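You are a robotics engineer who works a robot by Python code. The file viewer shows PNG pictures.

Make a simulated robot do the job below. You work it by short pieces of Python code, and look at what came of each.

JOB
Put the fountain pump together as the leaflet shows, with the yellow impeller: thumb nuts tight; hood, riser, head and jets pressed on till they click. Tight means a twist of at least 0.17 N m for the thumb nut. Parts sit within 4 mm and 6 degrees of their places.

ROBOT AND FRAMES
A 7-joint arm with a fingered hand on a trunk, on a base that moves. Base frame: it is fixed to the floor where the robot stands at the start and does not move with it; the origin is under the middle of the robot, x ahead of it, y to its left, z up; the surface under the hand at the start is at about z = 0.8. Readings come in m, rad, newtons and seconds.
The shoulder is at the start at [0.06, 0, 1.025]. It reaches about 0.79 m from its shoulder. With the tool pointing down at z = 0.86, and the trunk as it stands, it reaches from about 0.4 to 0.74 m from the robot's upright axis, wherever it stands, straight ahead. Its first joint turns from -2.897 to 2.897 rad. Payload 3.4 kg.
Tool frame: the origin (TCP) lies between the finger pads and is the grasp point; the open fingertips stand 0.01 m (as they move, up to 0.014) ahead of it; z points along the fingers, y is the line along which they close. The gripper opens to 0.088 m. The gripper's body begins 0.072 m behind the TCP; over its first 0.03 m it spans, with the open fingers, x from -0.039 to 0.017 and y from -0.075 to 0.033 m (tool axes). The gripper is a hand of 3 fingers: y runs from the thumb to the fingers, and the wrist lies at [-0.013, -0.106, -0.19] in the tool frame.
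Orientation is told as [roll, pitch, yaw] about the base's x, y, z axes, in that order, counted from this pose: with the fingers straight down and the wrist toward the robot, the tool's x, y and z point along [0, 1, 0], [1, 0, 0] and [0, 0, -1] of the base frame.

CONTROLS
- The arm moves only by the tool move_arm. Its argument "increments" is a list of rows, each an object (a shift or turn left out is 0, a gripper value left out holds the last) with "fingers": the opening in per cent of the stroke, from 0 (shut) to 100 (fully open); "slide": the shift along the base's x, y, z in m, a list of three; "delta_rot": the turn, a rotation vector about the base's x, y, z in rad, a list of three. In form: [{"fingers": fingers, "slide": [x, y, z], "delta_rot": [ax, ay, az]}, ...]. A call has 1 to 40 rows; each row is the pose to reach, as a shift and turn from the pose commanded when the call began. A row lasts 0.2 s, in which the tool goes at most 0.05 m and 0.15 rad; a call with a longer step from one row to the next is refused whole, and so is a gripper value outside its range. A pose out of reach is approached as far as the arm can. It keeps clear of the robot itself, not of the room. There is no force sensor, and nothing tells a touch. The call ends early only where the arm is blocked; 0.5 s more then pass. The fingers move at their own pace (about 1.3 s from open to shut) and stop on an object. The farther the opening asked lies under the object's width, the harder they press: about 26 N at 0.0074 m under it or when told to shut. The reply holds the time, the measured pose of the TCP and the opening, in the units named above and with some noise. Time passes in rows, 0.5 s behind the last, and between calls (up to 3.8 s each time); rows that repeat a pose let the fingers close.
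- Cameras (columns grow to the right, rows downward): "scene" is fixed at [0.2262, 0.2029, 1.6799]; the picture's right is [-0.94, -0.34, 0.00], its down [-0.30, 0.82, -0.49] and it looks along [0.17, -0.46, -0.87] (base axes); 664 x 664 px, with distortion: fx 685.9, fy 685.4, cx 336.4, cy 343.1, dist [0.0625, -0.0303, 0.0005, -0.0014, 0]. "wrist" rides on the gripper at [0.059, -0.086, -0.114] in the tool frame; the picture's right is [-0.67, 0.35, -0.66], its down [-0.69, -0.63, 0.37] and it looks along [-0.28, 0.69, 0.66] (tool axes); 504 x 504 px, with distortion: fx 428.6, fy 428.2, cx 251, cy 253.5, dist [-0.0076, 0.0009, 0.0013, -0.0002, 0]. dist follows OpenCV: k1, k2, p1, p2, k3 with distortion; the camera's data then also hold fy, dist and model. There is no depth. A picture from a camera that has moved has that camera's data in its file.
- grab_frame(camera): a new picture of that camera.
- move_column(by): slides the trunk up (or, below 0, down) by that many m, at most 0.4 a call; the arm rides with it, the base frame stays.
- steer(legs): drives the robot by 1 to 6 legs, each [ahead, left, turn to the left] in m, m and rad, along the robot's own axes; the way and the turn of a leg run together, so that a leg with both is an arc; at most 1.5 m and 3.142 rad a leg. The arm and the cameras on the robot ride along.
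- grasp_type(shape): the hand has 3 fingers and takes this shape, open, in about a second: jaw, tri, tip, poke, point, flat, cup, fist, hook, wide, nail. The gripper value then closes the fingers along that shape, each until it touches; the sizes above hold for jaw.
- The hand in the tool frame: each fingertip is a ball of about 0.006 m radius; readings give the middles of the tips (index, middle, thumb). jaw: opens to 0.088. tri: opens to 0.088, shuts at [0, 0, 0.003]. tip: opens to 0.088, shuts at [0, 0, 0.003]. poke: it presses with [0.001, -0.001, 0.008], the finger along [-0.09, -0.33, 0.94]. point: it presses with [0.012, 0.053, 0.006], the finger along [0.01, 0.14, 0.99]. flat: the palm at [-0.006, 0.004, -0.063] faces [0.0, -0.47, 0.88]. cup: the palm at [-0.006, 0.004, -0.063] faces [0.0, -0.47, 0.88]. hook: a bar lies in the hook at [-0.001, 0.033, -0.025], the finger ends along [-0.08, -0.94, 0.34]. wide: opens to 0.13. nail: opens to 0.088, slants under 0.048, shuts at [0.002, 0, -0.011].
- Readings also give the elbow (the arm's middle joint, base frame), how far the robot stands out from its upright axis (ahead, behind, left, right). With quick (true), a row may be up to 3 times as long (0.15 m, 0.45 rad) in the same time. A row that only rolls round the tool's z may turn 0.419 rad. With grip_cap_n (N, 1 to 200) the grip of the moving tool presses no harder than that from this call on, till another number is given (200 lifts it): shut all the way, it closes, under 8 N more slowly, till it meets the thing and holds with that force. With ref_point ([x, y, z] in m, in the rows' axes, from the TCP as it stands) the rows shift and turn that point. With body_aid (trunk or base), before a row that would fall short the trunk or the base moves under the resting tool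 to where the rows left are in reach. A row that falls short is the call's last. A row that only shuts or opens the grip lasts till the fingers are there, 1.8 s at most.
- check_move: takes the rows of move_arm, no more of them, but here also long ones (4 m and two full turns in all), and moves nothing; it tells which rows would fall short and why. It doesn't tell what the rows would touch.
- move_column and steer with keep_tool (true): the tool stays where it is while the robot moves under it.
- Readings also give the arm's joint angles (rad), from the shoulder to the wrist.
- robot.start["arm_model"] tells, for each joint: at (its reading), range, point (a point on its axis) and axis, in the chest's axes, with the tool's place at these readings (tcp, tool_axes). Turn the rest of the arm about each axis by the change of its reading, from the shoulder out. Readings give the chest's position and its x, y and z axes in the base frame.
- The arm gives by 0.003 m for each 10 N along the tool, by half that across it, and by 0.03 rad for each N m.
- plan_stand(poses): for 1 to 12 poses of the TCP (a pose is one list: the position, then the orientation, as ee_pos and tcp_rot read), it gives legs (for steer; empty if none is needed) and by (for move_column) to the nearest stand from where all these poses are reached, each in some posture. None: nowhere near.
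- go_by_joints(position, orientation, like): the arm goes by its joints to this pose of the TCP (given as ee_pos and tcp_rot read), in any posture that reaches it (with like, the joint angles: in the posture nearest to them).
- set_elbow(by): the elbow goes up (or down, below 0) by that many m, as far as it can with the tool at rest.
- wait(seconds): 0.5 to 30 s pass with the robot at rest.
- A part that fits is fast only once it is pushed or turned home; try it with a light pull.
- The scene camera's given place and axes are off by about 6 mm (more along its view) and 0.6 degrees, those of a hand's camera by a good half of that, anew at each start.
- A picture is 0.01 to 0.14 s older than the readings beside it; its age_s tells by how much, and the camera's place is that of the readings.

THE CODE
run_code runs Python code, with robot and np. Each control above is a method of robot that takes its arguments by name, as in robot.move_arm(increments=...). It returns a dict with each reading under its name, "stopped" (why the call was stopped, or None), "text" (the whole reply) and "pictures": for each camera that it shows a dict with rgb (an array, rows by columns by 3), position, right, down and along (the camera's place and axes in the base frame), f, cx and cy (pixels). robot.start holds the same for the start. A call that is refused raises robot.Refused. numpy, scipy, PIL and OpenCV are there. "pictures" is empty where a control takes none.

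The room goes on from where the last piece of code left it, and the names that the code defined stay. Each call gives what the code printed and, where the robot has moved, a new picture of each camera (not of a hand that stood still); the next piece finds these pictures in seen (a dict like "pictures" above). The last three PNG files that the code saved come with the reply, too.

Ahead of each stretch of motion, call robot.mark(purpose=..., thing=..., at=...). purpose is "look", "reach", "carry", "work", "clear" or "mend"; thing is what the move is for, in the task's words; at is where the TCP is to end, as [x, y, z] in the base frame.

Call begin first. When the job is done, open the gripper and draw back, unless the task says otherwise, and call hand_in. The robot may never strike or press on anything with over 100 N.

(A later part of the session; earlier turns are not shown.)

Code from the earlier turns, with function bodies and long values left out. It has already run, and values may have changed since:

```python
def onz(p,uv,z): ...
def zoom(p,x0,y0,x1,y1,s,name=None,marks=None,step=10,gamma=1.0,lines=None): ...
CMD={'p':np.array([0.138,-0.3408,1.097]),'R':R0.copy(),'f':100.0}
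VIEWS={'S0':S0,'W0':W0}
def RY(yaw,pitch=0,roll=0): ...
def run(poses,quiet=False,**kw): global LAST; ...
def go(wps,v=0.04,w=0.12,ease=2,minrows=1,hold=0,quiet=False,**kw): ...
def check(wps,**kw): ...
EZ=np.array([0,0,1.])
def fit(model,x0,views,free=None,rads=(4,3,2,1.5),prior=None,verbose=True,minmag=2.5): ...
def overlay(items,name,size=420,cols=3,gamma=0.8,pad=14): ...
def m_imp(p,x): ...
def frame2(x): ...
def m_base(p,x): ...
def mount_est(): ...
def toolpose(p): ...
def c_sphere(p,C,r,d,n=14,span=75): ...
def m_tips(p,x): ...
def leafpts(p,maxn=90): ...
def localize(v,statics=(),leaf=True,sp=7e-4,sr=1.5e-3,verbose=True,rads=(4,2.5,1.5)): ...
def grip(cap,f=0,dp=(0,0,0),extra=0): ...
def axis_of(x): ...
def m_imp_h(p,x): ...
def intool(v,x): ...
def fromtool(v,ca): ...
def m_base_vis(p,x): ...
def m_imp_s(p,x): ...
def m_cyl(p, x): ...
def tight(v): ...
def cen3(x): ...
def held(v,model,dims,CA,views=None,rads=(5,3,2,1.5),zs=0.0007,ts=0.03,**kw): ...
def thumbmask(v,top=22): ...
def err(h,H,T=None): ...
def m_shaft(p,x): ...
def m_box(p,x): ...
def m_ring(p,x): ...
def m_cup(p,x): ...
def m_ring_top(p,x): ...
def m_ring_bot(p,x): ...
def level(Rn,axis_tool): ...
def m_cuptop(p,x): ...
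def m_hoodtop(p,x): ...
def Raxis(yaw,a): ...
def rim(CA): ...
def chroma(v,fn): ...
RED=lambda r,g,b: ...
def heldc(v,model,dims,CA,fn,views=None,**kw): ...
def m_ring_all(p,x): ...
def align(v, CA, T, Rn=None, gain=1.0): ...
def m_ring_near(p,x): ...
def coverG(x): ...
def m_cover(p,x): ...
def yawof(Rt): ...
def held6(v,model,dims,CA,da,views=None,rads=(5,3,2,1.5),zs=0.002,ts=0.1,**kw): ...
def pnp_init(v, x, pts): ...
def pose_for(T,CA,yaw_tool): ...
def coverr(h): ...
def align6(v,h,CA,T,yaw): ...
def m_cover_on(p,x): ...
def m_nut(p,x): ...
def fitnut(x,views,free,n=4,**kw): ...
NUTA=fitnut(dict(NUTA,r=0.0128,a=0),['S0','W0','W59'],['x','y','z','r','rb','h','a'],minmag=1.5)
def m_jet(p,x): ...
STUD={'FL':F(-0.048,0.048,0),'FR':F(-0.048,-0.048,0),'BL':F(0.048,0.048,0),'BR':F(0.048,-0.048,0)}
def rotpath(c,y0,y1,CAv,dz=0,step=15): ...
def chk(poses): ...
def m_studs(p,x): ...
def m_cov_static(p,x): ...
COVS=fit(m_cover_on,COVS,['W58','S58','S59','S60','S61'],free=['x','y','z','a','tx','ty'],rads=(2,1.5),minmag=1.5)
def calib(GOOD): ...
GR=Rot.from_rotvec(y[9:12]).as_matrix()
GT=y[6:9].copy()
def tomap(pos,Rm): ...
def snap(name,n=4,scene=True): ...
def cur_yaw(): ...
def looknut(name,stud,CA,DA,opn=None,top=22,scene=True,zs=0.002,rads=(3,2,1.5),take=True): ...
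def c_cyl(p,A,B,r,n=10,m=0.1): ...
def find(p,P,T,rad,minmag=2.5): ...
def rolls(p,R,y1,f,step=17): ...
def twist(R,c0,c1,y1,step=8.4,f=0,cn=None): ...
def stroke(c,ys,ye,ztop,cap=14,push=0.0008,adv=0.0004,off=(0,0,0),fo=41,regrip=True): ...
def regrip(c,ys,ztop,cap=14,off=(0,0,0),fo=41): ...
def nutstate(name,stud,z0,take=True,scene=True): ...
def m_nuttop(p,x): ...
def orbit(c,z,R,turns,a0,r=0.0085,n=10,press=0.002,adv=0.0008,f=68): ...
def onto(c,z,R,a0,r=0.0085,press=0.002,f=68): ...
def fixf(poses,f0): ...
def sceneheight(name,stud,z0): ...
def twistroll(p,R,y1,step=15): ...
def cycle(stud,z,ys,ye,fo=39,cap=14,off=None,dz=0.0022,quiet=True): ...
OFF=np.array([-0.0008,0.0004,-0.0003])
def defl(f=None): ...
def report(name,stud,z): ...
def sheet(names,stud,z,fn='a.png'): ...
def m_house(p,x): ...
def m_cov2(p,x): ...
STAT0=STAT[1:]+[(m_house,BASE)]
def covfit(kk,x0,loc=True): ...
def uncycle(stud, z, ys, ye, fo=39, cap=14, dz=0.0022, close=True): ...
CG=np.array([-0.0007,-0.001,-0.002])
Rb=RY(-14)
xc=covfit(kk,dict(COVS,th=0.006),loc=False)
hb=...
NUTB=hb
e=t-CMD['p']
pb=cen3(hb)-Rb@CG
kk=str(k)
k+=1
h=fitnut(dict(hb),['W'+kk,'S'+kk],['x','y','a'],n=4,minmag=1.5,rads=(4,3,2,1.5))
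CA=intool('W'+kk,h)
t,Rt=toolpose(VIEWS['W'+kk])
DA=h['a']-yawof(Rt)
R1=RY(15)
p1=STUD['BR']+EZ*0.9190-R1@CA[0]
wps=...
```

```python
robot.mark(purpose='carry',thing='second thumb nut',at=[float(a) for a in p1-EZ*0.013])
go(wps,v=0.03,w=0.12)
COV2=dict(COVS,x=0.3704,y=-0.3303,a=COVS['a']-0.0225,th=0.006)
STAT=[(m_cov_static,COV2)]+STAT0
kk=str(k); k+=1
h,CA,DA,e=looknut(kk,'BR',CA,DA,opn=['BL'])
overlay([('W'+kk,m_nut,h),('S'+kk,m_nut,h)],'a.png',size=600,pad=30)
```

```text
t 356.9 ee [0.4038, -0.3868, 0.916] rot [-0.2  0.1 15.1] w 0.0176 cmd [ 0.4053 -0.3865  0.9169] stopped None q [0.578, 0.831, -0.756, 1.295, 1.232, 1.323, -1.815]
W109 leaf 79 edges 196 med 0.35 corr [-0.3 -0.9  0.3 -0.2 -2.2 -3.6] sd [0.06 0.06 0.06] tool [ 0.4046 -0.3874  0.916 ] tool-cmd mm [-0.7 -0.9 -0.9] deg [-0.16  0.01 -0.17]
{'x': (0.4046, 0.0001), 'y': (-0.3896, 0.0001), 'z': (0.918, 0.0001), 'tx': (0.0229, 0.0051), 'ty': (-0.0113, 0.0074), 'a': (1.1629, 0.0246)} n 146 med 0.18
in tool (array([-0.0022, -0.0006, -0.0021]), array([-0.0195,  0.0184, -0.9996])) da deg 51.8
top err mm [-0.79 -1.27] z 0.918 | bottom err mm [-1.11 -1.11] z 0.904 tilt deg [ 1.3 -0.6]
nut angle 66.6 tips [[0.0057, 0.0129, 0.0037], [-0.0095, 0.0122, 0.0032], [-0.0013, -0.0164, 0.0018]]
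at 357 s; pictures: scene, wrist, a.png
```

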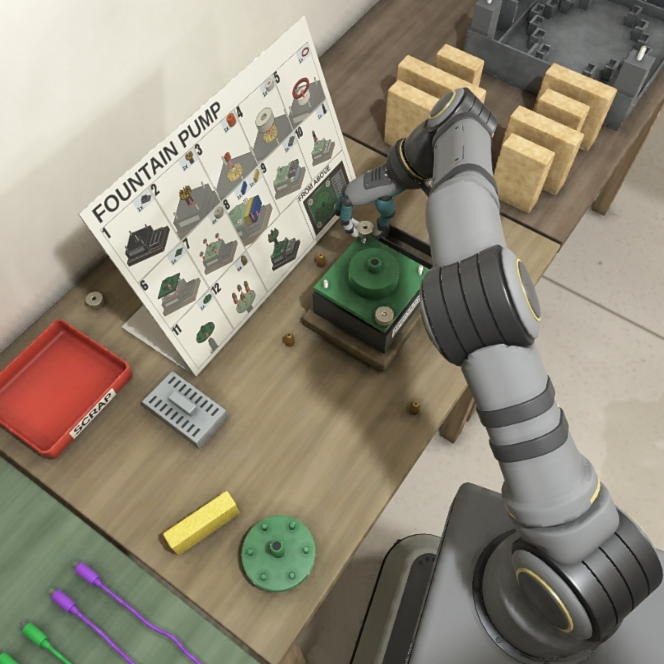

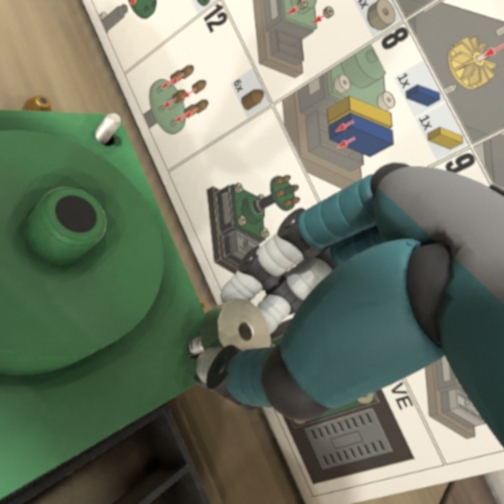

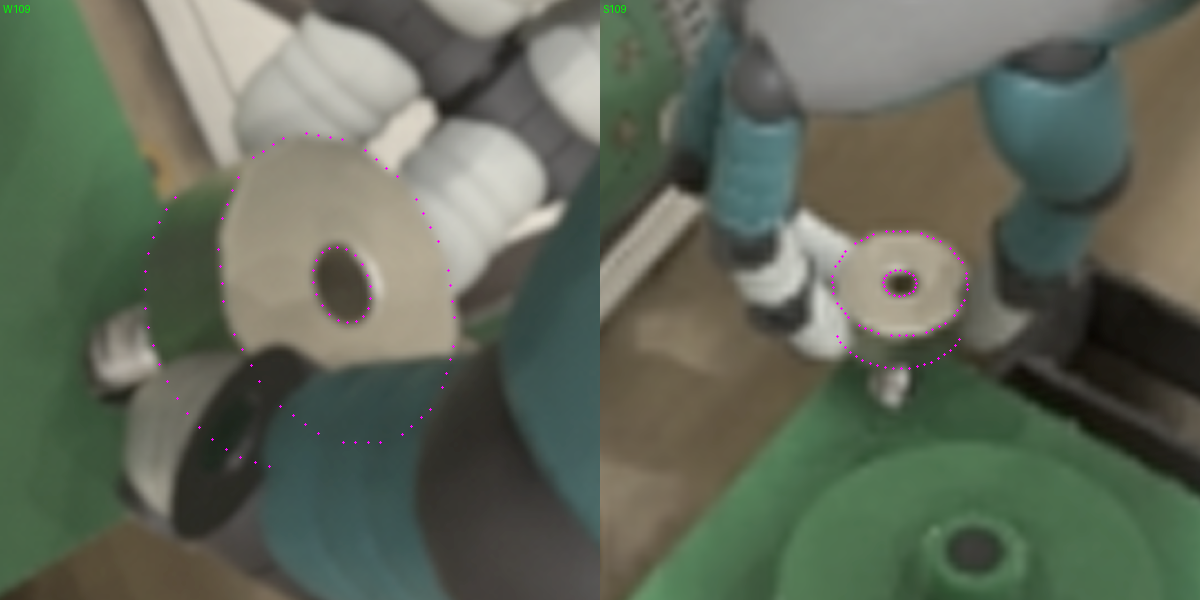

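```python
go([(CMD['p']+np.array([0.0010,0.0012,-0.0015]),CMD['R'],0)],minrows=1)
kk=str(k); k+=1
h,CA,DA,e=looknut(kk,'BR',CA,DA,opn=['BL'])
def m_stud1(p,x):
    c=np.array([x['x'],x['y'],0]); return [c_cyl(p,c+EZ*0.889,c+EZ*x['zt'],0.003,n=10)]
s1=dict(x=STUD['BR'][0],y=STUD['BR'][1],zt=0.893)
overlay([('W'+kk,m_stud1,s1),('S'+kk,m_stud1,s1),('S106',m_stud1,dict(s1,zt=0.899))],'a.png',size=500,pad=16)
```

```text
t 357.5 ee [0.4062, -0.3858, 0.915] rot [-0.2  0.2 15. ] w 0.0176 cmd [ 0.4063 -0.3853  0.9154] stopped None q [0.576, 0.833, -0.754, 1.299, 1.234, 1.318, -1.815]
W110 leaf 79 edges 207 med 0.36 corr [-0.5 -0.1 -0.5  1.  -1.  -0.4] sd [0.06 0.06 0.06] tool [ 0.4052 -0.3867  0.9147] tool-cmd mm [-1.1 -1.4 -0.7] deg [-0.28  0.16 -0.08]
{'x': (0.4053, 0.0001), 'y': (-0.389, 0.0001), 'z': (0.9166, 0.0001), 'tx': (0.0241, 0.0038), 'ty': (-0.0111, 0.0044), 'a': (1.1425, 0.0252)} n 146 med 0.19
in tool (array([-0.0023, -0.0005, -0.0019]), array([-0.0208,  0.0164, -0.9996])) da deg 50.54
top err mm [-0.08 -0.62] z 0.9166 | bottom err mm [-0.41 -0.46] z 0.9026 tilt deg [ 1.4 -0.6]
nut angle 65.5 tips [[0.0057, 0.0129, 0.0037], [-0.0095, 0.0122, 0.0032], [-0.0013, -0.0164, 0.0018]]
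at 357 s; pictures: scene, wrist, a.png
```

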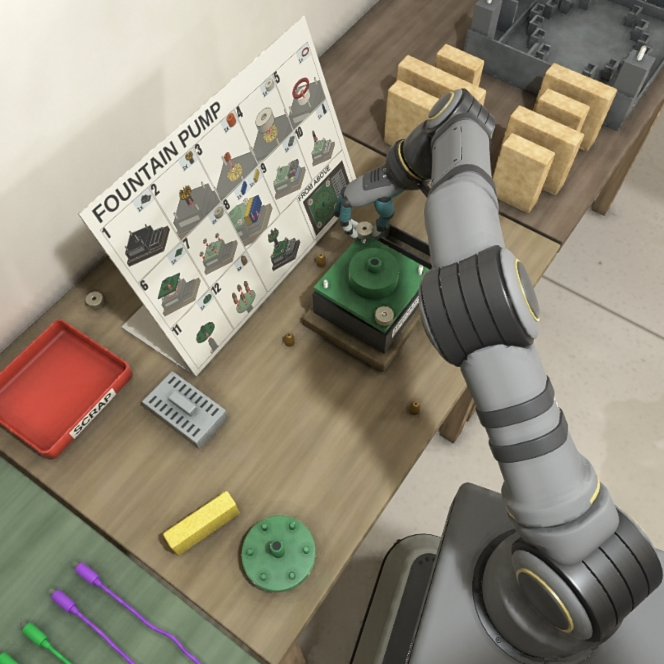

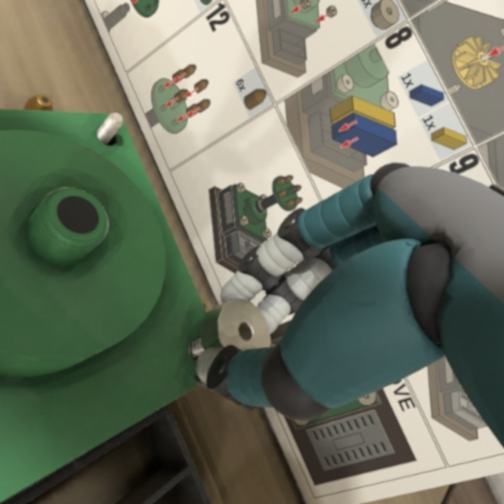

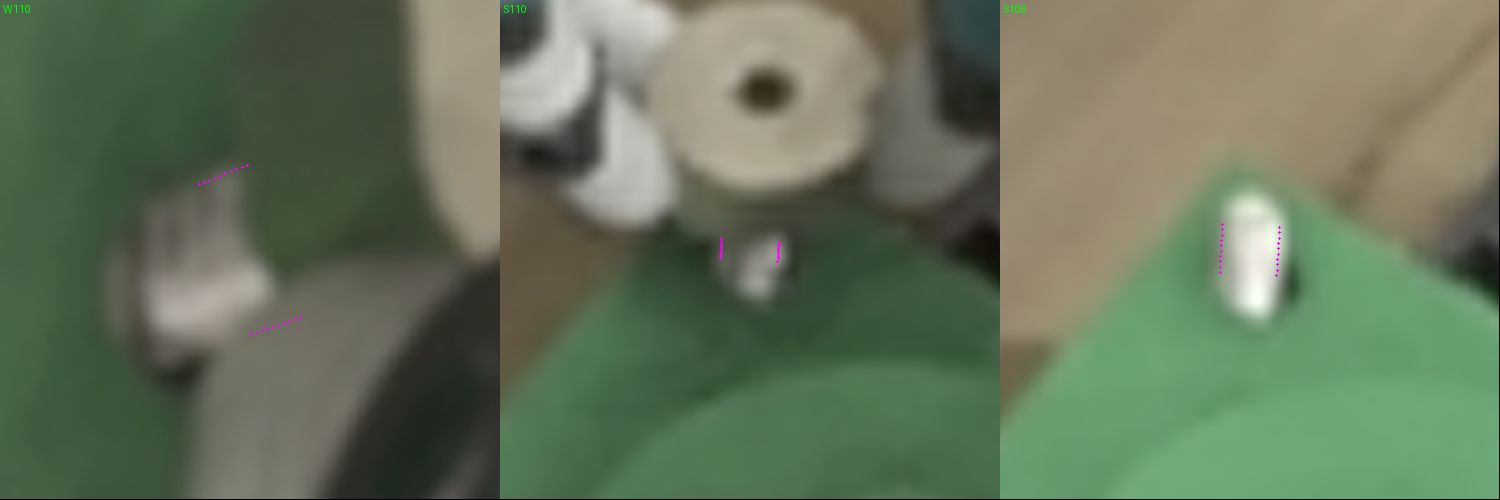

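```python
p=CMD['p']+np.array([0.0003,0.0005,0]); R=CMD['R']
run([(p-EZ*0.0005,R,0),(p-EZ*0.002,R,0),(p-EZ*0.0035,R,0),(p-EZ*0.005,R,0)])
kk=str(k); k+=1
h,CA,DA,e=looknut(kk,'BR',CA,DA,opn=['BL'])
overlay([('W'+kk,m_nut,h),('S'+kk,m_nut,h)],'a.png',size=600,pad=30)
```

```text
t 358.6 ee [0.4055, -0.3838, 0.9121] rot [-0.2  0.2 15.1] w 0.0165 cmd [ 0.4066 -0.3848  0.9104] stopped None q [0.574, 0.834, -0.75, 1.306, 1.236, 1.311, -1.822]
W111 leaf 77 edges 193 med 0.35 corr [ 0.1 -0.4  0.7  1.2 -0.9 -1.1] sd [0.06 0.06 0.06] tool [ 0.406  -0.3857  0.9113] tool-cmd mm [-0.6 -1.   0.9] deg [-0.29  0.16 -0.07]
{'x': (0.4054, 0.0001), 'y': (-0.3876, 0.0001), 'z': (0.9135, 0.0001), 'tx': (-0.0026, 0.0065), 'ty': (-0.0018, 0.0075), 'a': (1.1411, 0.0252)} n 143 med 0.18
in tool (array([-0.0017, -0.0011, -0.0021]), array([-0.0053, -0.007 , -1.    ])) da deg 50.45
top err mm [-0.02  0.75] z 0.9135 | bottom err mm [0.01 0.77] z 0.8995 tilt deg [-0.1 -0.1]
nut angle 65.4 tips [[0.0057, 0.0129, 0.0037], [-0.0095, 0.0122, 0.0032], [0.0004, -0.0159, 0.003]]
at 359 s; pictures: scene, wrist, a.png
```

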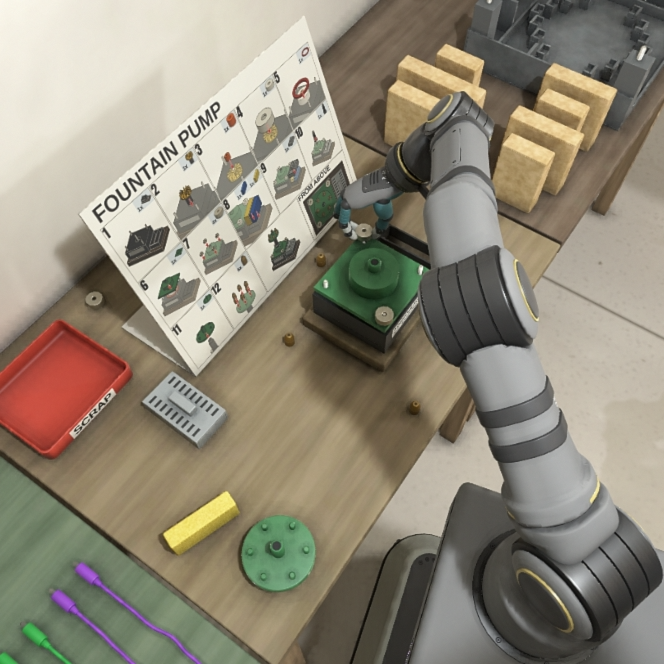

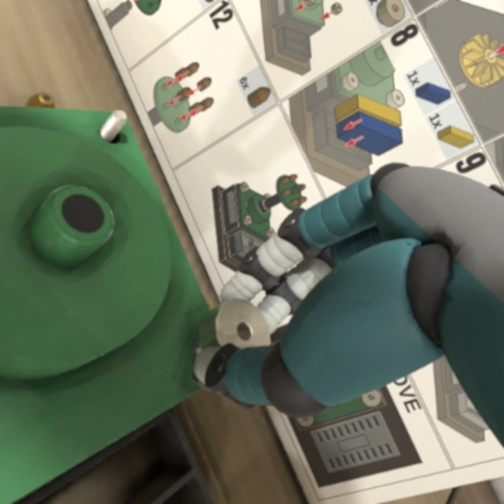

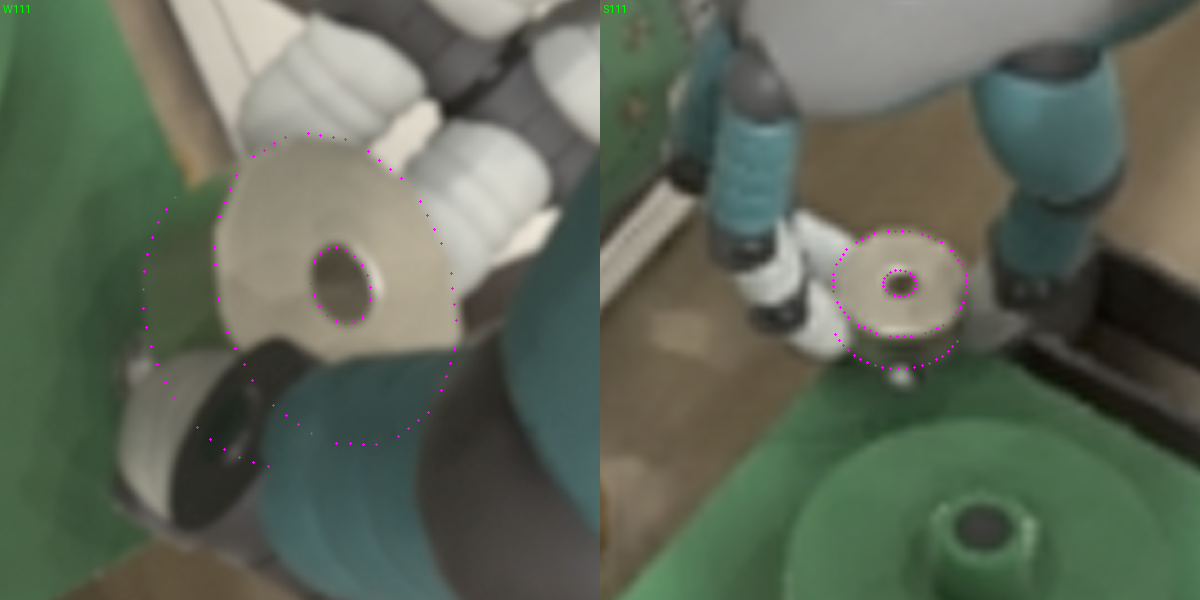

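```python
c0=CMD['p']+CMD['R']@CA[0]
run(twist(CMD['R'],c0,c0+np.array([0,0.0003,-0.003]),3,step=5,cn=CA[0]))
kk=str(k); k+=1
h,CA,DA,e=looknut(kk,'BR',CA,DA,opn=['BL'])
overlay([('W'+kk,m_nut,h),('S'+kk,m_nut,h)],'a.png',size=600,pad=30)
```

```text
t 359.8 ee [0.4055, -0.3852, 0.9068] rot [-0.1 -0.1  2.9] w 0.0165 cmd [ 0.407  -0.3846  0.9074] stopped None q [0.497, 0.768, -0.778, 1.449, 1.271, 1.15, -1.714]
W112 leaf 69 edges 147 med 0.39 corr [-0.1 -0.5 -0.5 -1.8  1.7  3. ] sd [0.06 0.06 0.06] tool [ 0.4066 -0.3854  0.9076] tool-cmd mm [-0.3 -0.8  0.2] deg [-0.21  0.12  0.15]
{'x': (0.4057, 0.0001), 'y': (-0.3873, 0.0001), 'z': (0.9096, 0.0002), 'tx': (-0.0135, 0.0079), 'ty': (0.0317, 0.0079), 'a': (0.9276, 0.0216)} n 138 med 0.21
in tool (array([-0.0019, -0.001 , -0.002 ]), array([ 0.0288, -0.014 , -0.9995])) da deg 50.0
top err mm [0.37 1.02] z 0.9096 | bottom err mm [0.56 0.58] z 0.8956 tilt deg [-0.8  1.8]
nut angle 53.1 tips [[0.0057, 0.0129, 0.0037], [-0.01, 0.0127, 0.0028], [0.0009, -0.0165, 0.0027]]
at 360 s; pictures: scene, wrist, a.png
```

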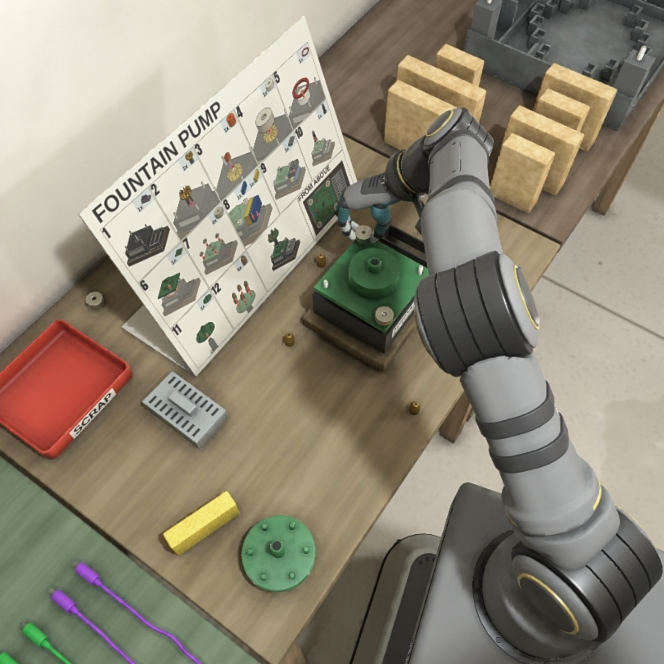

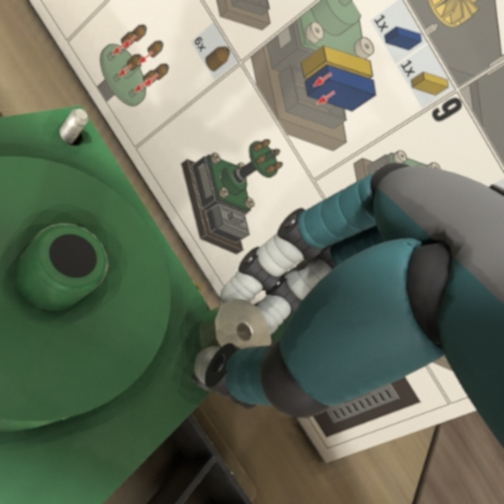

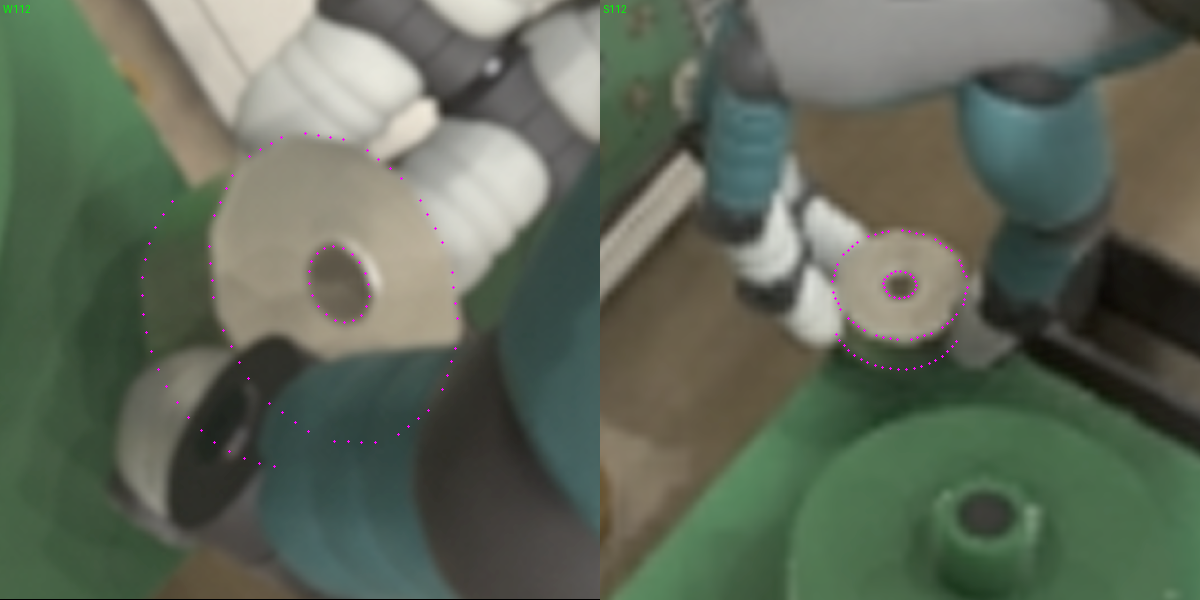

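```python
robot.mark(purpose='work',thing='second thumb nut (back right)',at=[0.406,-0.386,0.900])
c0=CMD['p']+CMD['R']@CA[0]; R=CMD['R']; c1=c0+np.array([-0.0003,-0.0005,-0.0052])
poses=[((c0*(1-s)+c1*s)-R@CA[0],R,0) for s in (0.35,0.7,1.0)]+twist(R,c1,c1-EZ*0.0002,-24,step=7,cn=CA[0])
run(poses)
kk=str(k); k+=1
h,CA,DA,e=looknut(kk,'BR',CA,DA,opn=['BL'])
overlay([('W'+kk,m_nut,h),('S'+kk,m_nut,h)],'a.png',size=600,pad=30)
for y in (52,58,64,70):
    print(y,end=''); chk([(STUD['BR']+EZ*0.903-OFF,RY(-24+(y+24)*s)) for s in np.linspace(0.1,1,8)])
```

```text
t 361.8 ee [0.4066, -0.3844, 0.902] rot [  0.2  -0.2 -23.8] w 0.0167 cmd [ 0.4074 -0.3857  0.902 ] stopped None q [0.29, 0.681, -0.888, 1.674, 1.332, 0.81, -1.396]
W113 leaf 62 edges 123 med 0.32 corr [-0.1  0.3  0.1 -0.6 -0.9  1.3] sd [0.06 0.07 0.07] tool [ 0.4076 -0.386   0.9028] tool-cmd mm [ 0.2 -0.2  0.8] deg [-0.13 -0.24  0.2 ]
{'x': (0.4054, 0.0002), 'y': (-0.388, 0.0003), 'z': (0.9061, 0.0003), 'tx': (-0.0078, 0.0055), 'ty': (0.0039, 0.0091), 'a': (0.3669, 0.0311)} n 126 med 0.22
in tool (array([-0.0028, -0.0012, -0.0032]), array([-0.   , -0.004, -1.   ])) da deg 44.83
top err mm [-0.01  0.33] z 0.9061 | bottom err mm [0.1  0.27] z 0.8921 tilt deg [-0.4  0.2]
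nut angle 21.0 tips [[0.0036, 0.0128, 0.003], [-0.0083, 0.0141, 0.0029], [0.0008, -0.0151, 0.0028]]
52    every row is in reach
58    every row is in reach
64    would fall short: row 8 (row 8: the arm is stretched; short by 0.001 m and 0.087 rad; no clear posture reaches the last pose from here; it does with the base 0.0 m ahead and -0.1 to the left; it does with the tool turned by [-0.244, -0.087, 0.0] rad about the base axes; with body_aid the robot looks for a place from which the rows are in reach)
70    would fall short: row 8 (row 8: the arm is stretched; short by 0.001 m and 0.192 rad; no clear posture reaches the last pose from here; it does with the base 0.0 m ahead and -0.1 to the left; it does with the tool turned by [-0.175, -0.489, 0.0] rad about the base axes; with body_aid the robot looks for a place from which the rows are in reach)
at 362 s; pictures: scene, wrist, a.png
```

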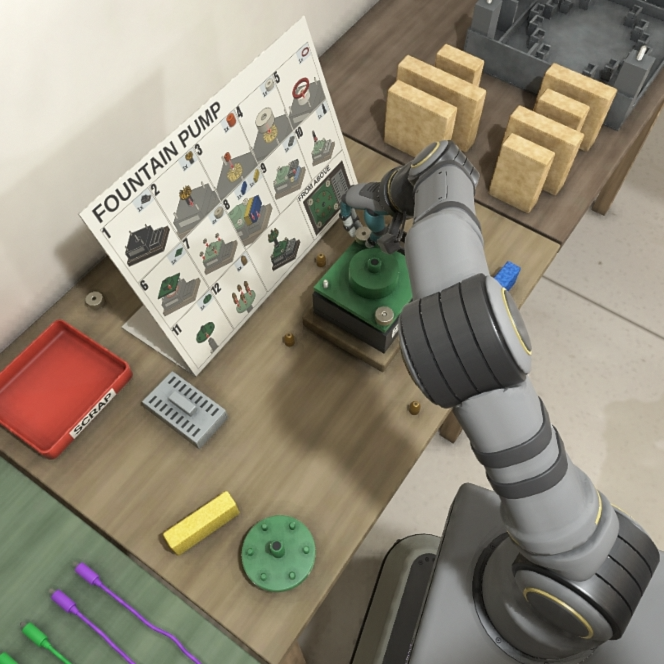

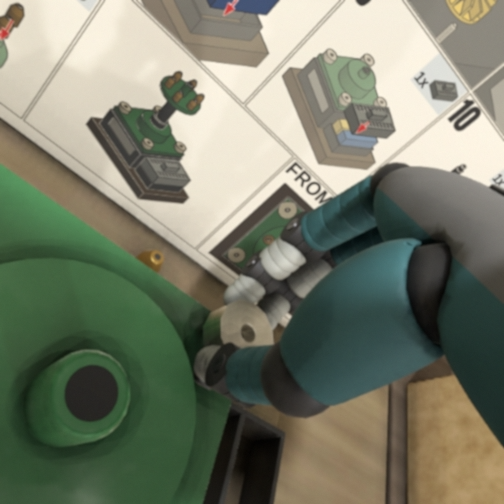

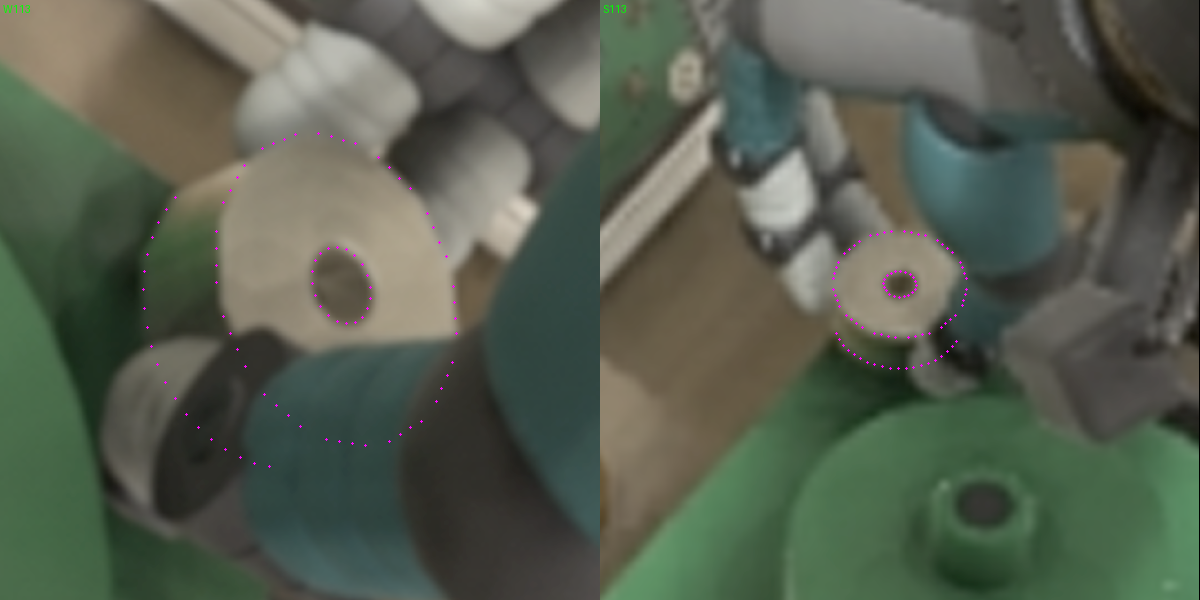

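```python
print(GR,GT)
p=VIEWS['S0']
zoom(p,330,380,664,664,4,name='a.png',step=20,gamma=0.7)
for z in (0.8,0.85,0.88,0.9,0.92,0.95):
    P=np.array([onz(p,uv,z) for uv in [(474,590),(481,558),(497,641),(515,531),(477,612)]]).reshape(-1,3)
    A=np.c_[2*P[:,:2],np.ones(len(P))]; s=np.linalg.lstsq(A,(P[:,:2]**2).sum(1),rcond=None)[0]
    print(z,'flange',np.round(s[:2],3),round(np.sqrt(s[2]+s[0]**2+s[1]**2),3),'corner',np.round(onz(p,(465,482),z),3),'front',np.round(onz(p,(408,660),z),3))
print('leg foot',onz(p,(447,438),0.0),'base nose',onz(p,(365,600),0.2),onz(p,(365,600),0.3),onz(p,(420,533),0.25))
print(robot.start['arm_model'])
```

```text
(p, uv, z)
[[ 1.     -0.0002  0.001 ]
 [ 0.0002  1.      0.0003]
 [-0.001  -0.0003  1.    ]] [ 0.0004 -0.001  -0.0001]
0.8 flange [ 0.048 -0.019] 0.077 corner [ 0.166 -0.123  0.8  ] front [0.173 0.105 0.8  ]
0.85 flange [ 0.058 -0.006] 0.072 corner [ 0.17  -0.105  0.85 ] front [0.177 0.111 0.85 ]
0.88 flange [0.064 0.001] 0.07 corner [ 0.172 -0.093  0.88 ] front [0.178 0.115 0.88 ]
0.9 flange [0.068 0.007] 0.068 corner [ 0.173 -0.086  0.9  ] front [0.18  0.117 0.9  ]
0.92 flange [0.073 0.012] 0.066 corner [ 0.174 -0.078  0.92 ] front [0.181 0.119 0.92 ]
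0.95 flange [0.079 0.019] 0.064 corner [ 0.176 -0.067  0.95 ] front [0.183 0.123 0.95 ]
leg foot [ 0.1853 -0.5207  0.    ] base nose [ 0.2515 -0.0375  0.2   ] [ 0.2499 -0.021   0.3   ] [ 0.187  -0.1916  0.25  ]
{'at': [-0.15307, -0.44017, -1.46171, 1.64637, 0.19129, 1.38143, -1.35542], 'range': [[-2.86234, 2.86234], [-1.46608, 2.05949], [-2.56563, 2.56563], [0.03491, 2.56563], [-2.86234, 2.86234], [-2.00713, 2.00713], [-3.00197, 3.00197]], 'point': [[0.061, 0.0, -0.1532], [0.0611, 0.0, 0.0003], [0.0283, -0.0051, 0.071], [-0.0397, -0.0501, 0.2375], [-0.0256, -0.1502, 0.2663], [0.0335, -0.3529, 0.2616], [0.0756, -0.3531, 0.2057]], 'axis': [[-0.0011, 0.0, -1.0], [-0.1526, 0.9883, 0.0002], [-0.4201, -0.065, 0.9051], [0.8726, 0.2447, 0.4226], [0.28, -0.9597, -0.0224], [0.7807, 0.214, 0.5872], [0.6014, -0.002, -0.7989]], 'slides': [False, False, False, False, False, False, False], 'tcp': [0.1394, -0.3407, 0.0717], 'tool_axes': [[0.001, 1.0, -0.0018], [1.0, -0.001, -0.0005], [-0.0005, -0.0018, -1.0]]}
at 362 s; pictures: a.png
```

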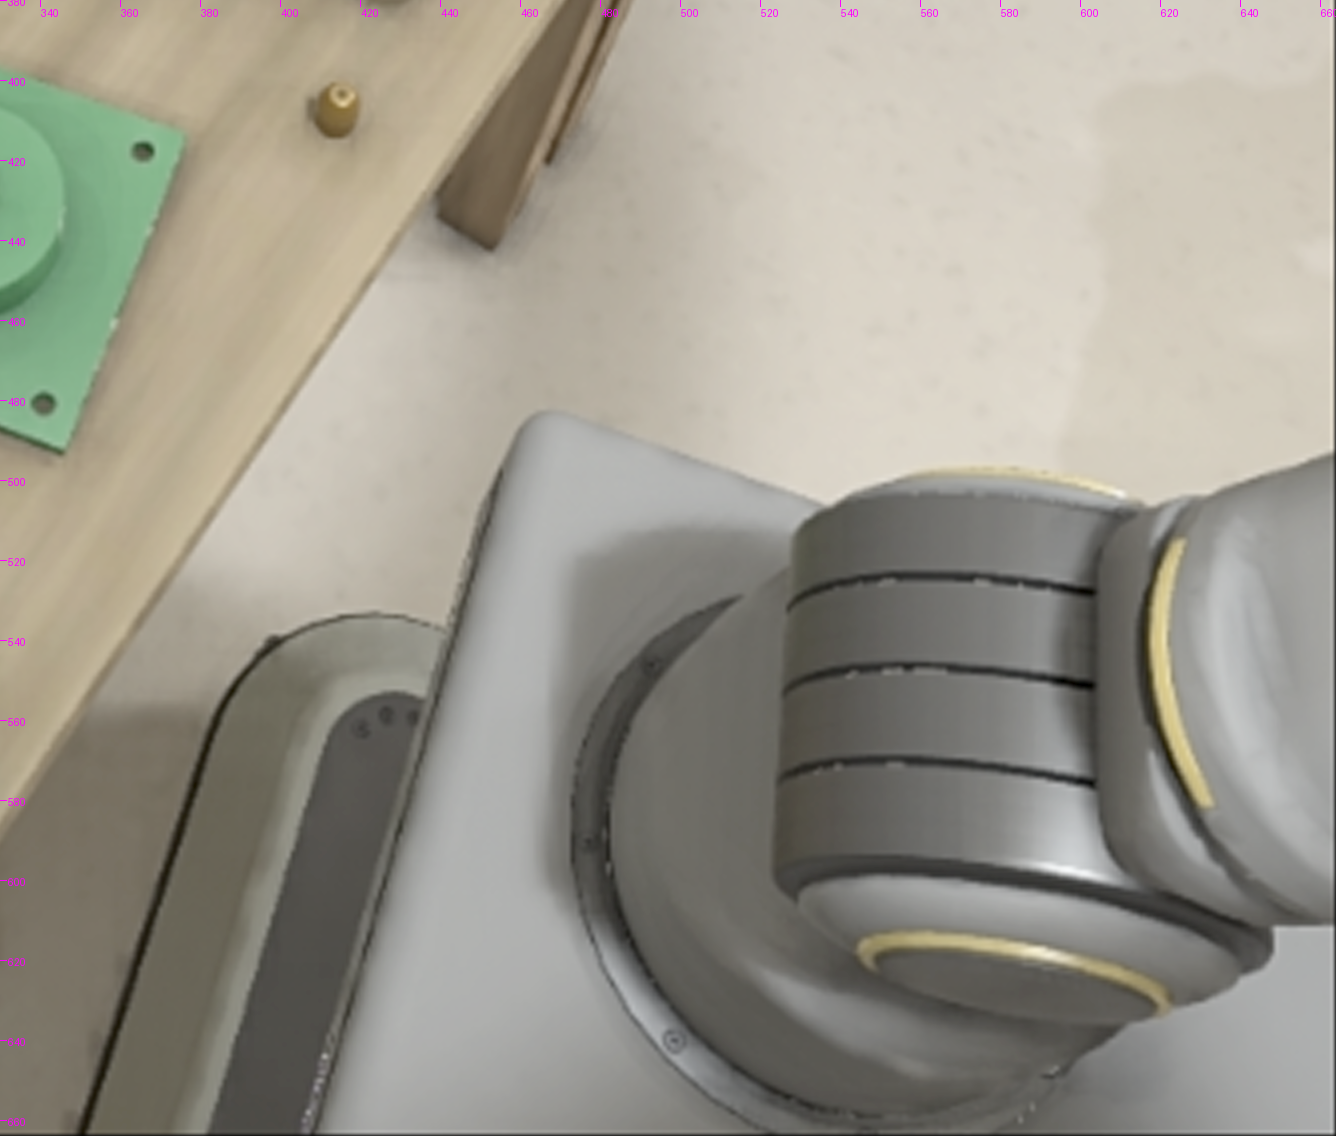

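```python
pm=STUD['BR']+EZ*(0.9058-0.0022)-OFF; p=CMD['p']; R1=RY(-17)
poses=[(p,CMD['R'],45),(pm,R1,45)]+rolls(pm,R1,25,45,step=19)
r0=run(poses,grip_cap_n=14)
r=robot.steer(legs=[[-0.005,-0.075,0.0]],keep_tool=True); LAST=r; print(r['text'])
kk=str(k); k+=1; snap(kk); thumbmask('W'+kk,22); localize('W'+kk,STAT,sp=3e-3,sr=6e-3)
```

```text
t 364.4 ee [0.4052, -0.3882, 0.902] rot [-0.4 -0.3 25.1] w 0.039 cmd [ 0.4062 -0.3888  0.9039] stopped None q [0.649, 0.916, -0.707, 1.164, 1.218, 1.428, -1.922]
t: 366.4
ee_pos: [0.4052, -0.3889, 0.9023]
tcp_rot: [-0.006, -0.004, 0.43]
gripper_width: 0.039
shape: jaw
fingertips: [[0.0047, 0.0259, 0.0029], [-0.0088, 0.0258, 0.0036], [0.0, -0.0264, 0.0033]]
joint angles: [0.407, 0.695, -0.754, 1.564, 1.196, 1.274, -1.986]
elbow: [0.2136, -0.1713, 1.2127]
trunk travel left (down, up): [-0.499, 0.091]
robot x, y, heading: [-0.0069, -0.0759, 0.006]
stands out: [0.467, 0.245, 0.256, 0.414]
chest position: [-0.0053, -0.0774, 1.0248]
chest axes: [[1.0, -0.0001, 0.0004], [0.0001, 1.0, 0.0007], [-0.0004, -0.0007, 1.0]]
W114 leaf 80 edges 134 med 0.38 corr [ 0.4 -1.2  0.4  0.3 -1.2  0.2] sd [0.07 0.05 0.06] tool [ 0.4063 -0.3897  0.903 ] tool-cmd mm [ 0.2 -0.9 -0.9] deg [-0.26 -0.42 -0.3 ]
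at 366 s; pictures: scene, wrist
```

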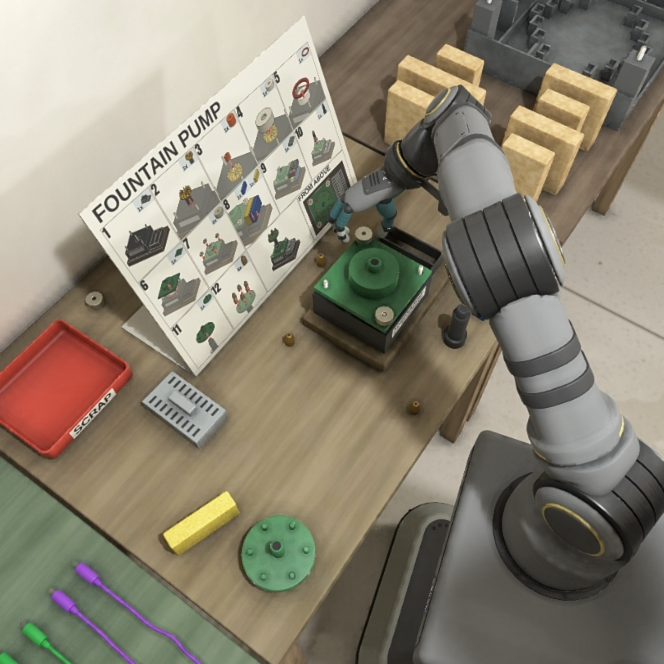

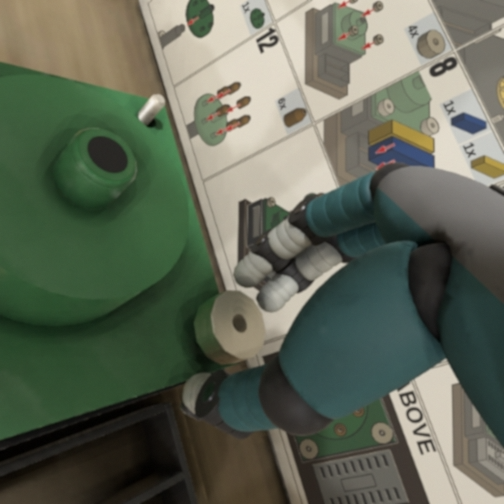

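```python
chk([(STUD['BR']+EZ*0.903-OFF,RY(25+(76-25)*s)) for s in np.linspace(0.1,1,8)])
def rep(stud,z,cov=False):
    global k
    kk=str(k); k+=1; h=report(kk,stud,z)
    if cov: covfit(kk,COV2)
    return h
z=0.9058
for i in range(4):
    r=cycle('BR',z,74,-24); z-=0.00025; h=rep('BR',z,cov=(i==3))
    if r['stopped'] or abs(defl())>4: break
sheet([str(j) for j in range(k-4,k)],'BR',z,'a.png')
```

```text
every row is in reach
{'z': 0.9055, 'a': 0.3246} a deg 18.6 score 0.338
   115 t 371.8 defl -0.6 tip x [ 6.  -9.4  0.9] y [ 13.8  12.9 -16.6] tool-cmd [ 0.1  0.5 -0.5] yaw lag -0.46 in tool [-0.5 -0.8 -2.1]
{'z': 0.9051, 'a': 0.1051} a deg 6.0 score 0.388
   116 t 377.8 defl 0.6 tip x [  4.6 -10.   -1.3] y [ 13.6  12.4 -16.2] tool-cmd [-0.2 -0.6 -0.9] yaw lag -0.17 in tool [ 0.7 -0.9 -2.4]
{'z': 0.9049, 'a': -0.0222} a deg 28.7 score 0.385
   117 t 384.4 defl 1.3 tip x [ 4.8 -9.2 -1.5] y [ 13.6  11.6 -14.3] tool-cmd [-1.1 -0.8 -1. ] yaw lag -0.12 in tool [ 1.2 -0.2 -2.5]
{'z': 0.9046, 'a': 0.4761} a deg 27.3 score 0.344
   118 t 390.7 defl 1.1 tip x [ 6.4 -9.2 -0.5] y [ 12.6  11.6 -16.3] tool-cmd [-0.3 -1.  -0.9] yaw lag -0.43 in tool [ 1.  -1.  -2.4]
118 cover c [-0.4  0.3  0.2] yaw -1.34 tilt [-0.05  0.55] z FL,FR,BL,BR [0.8874, 0.8882, 0.8877, 0.8886]
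at 391 s; pictures: scene, wrist, a.png
```

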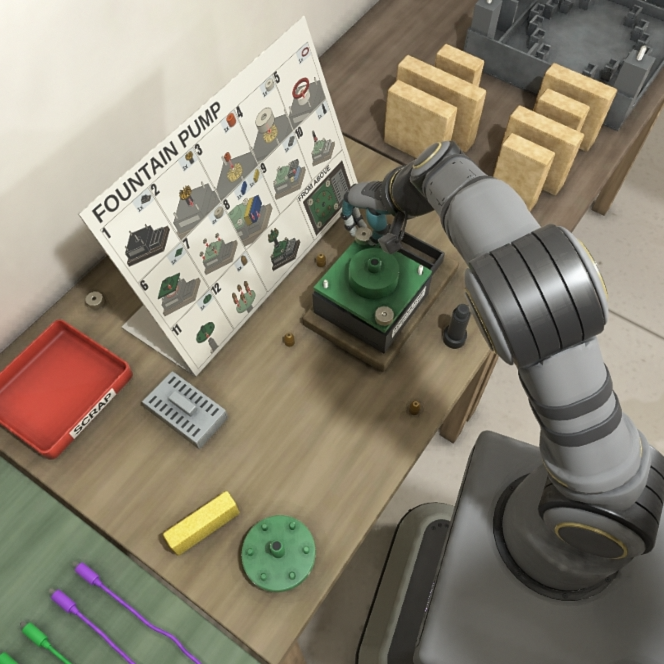

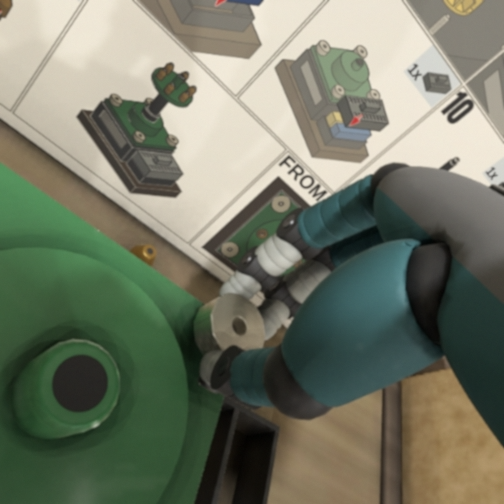

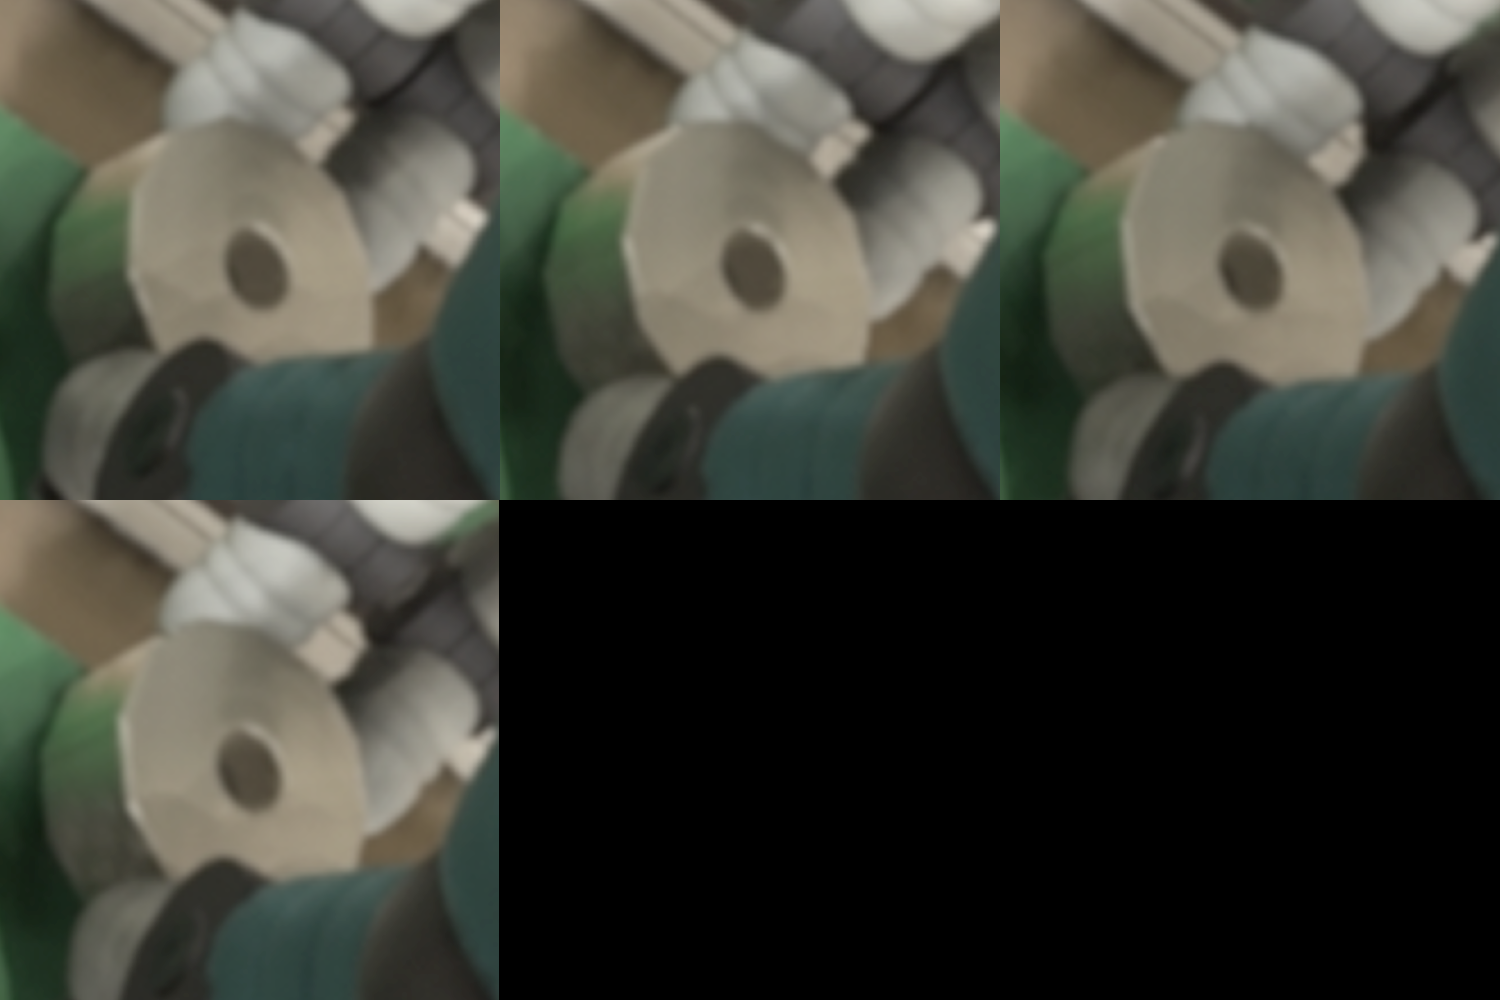

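```python
OFFB=np.array([-0.0005,-0.0006,-0.0007]); z=0.9046
for i in range(9):
    r=cycle('BR',z,74,-24,off=OFFB); z-=0.00028; h=rep('BR',z,cov=(i>=6))
    if r['stopped'] or abs(defl())>4: break
sheet([str(j) for j in range(k-6,k)],'BR',z,'a.png')
```

```text
{'z': 0.9043, 'a': 0.3241} a deg 18.6 score 0.403
   119 t 396.9 defl 0.3 tip x [  3.7 -10.1  -1.5] y [ 14.5  11.1 -16.6] tool-cmd [ 0.3 -1.  -0. ] yaw lag -0.19 in tool [ 0.  -0.9 -1.3]
{'z': 0.904, 'a': 0.3097} a deg 17.7 score 0.409
   120 t 403.4 defl -0.4 tip x [ 4.3 -8.7  0.2] y [ 14.9  11.7 -14.7] tool-cmd [-0.8 -0.8 -0.3] yaw lag -0.7 in tool [ 0.3  0.2 -1.5]
{'z': 0.9037, 'a': 0.2864} a deg 16.4 score 0.384
   121 t 409.5 defl -0.4 tip x [  6.  -10.4   0.2] y [ 14.   10.3 -14.7] tool-cmd [-0.4 -1.3 -0.1] yaw lag -0.13 in tool [ 0.6 -0.4 -1.2]
{'z': 0.9037, 'a': -0.1772} a deg 19.8 score 0.366
   122 t 415.9 defl 1.7 tip x [ 5.6 -7.9 -0.9] y [ 14.1  13.1 -16.6] tool-cmd [ 0.  -0.3 -0.5] yaw lag -0.26 in tool [-0.5 -0.3 -1.9]
{'z': 0.9034, 'a': -0.1627} a deg 20.7 score 0.33
   123 t 421.8 defl 1.7 tip x [  6.4 -10.1  -1.5] y [ 14.8  13.1 -14.8] tool-cmd [-0.5 -0.3 -1.3] yaw lag -0.27 in tool [-0.3  0.2 -2.7]
{'z': 0.9032, 'a': 0.3515} a deg 20.1 score 0.355
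   124 t 427.9 defl 0.2 tip x [  6.5 -10.4  -0.1] y [ 14.1  10.8 -16.6] tool-cmd [-0.5 -1.5 -0.8] yaw lag -0.65 in tool [ 0.8 -0.4 -2.3]
{'z': 0.9029, 'a': -0.0922} a deg 24.7 score 0.374
   125 t 434.1 defl 1.7 tip x [ 6.3 -9.9 -1.5] y [ 13.6  12.  -14.9] tool-cmd [-0.4 -0.6 -1.1] yaw lag -0.28 in tool [-0.1 -0.1 -2.6]
125 cover c [-0.4  0.2  0. ] yaw -1.28 tilt [-0.1  0.6] z FL,FR,BL,BR [0.8871, 0.888, 0.8875, 0.8884]
{'z': 0.9027, 'a': 0.3042} a deg 17.4 score 0.342
   126 t 440.7 defl 0.1 tip x [ 3.8 -9.4 -0.9] y [ 13.8  11.  -16.3] tool-cmd [ 0.2 -1.2 -0.9] yaw lag -0.37 in tool [ 0.3 -0.9 -2.4]
126 cover c [-0.4 -0.1 -0.2] yaw -1.27 tilt [-0.12  0.63] z FL,FR,BL,BR [0.8868, 0.8878, 0.8873, 0.8883]
{'z': 0.9024, 'a': 0.179} a deg 10.3 score 0.377
   127 t 447.1 defl -1.6 tip x [  6.1 -10.5   1.4] y [ 14.3  13.1 -15.7] tool-cmd [-0.   0.1 -0.7] yaw lag -0.36 in tool [-0.9 -0.1 -2.2]
127 cover c [-0.4  0.5  0.5] yaw -1.36 tilt [0.03 0.52] z FL,FR,BL,BR [0.8877, 0.8886, 0.8879, 0.8887]
at 447 s; pictures: scene, wrist, a.png
```

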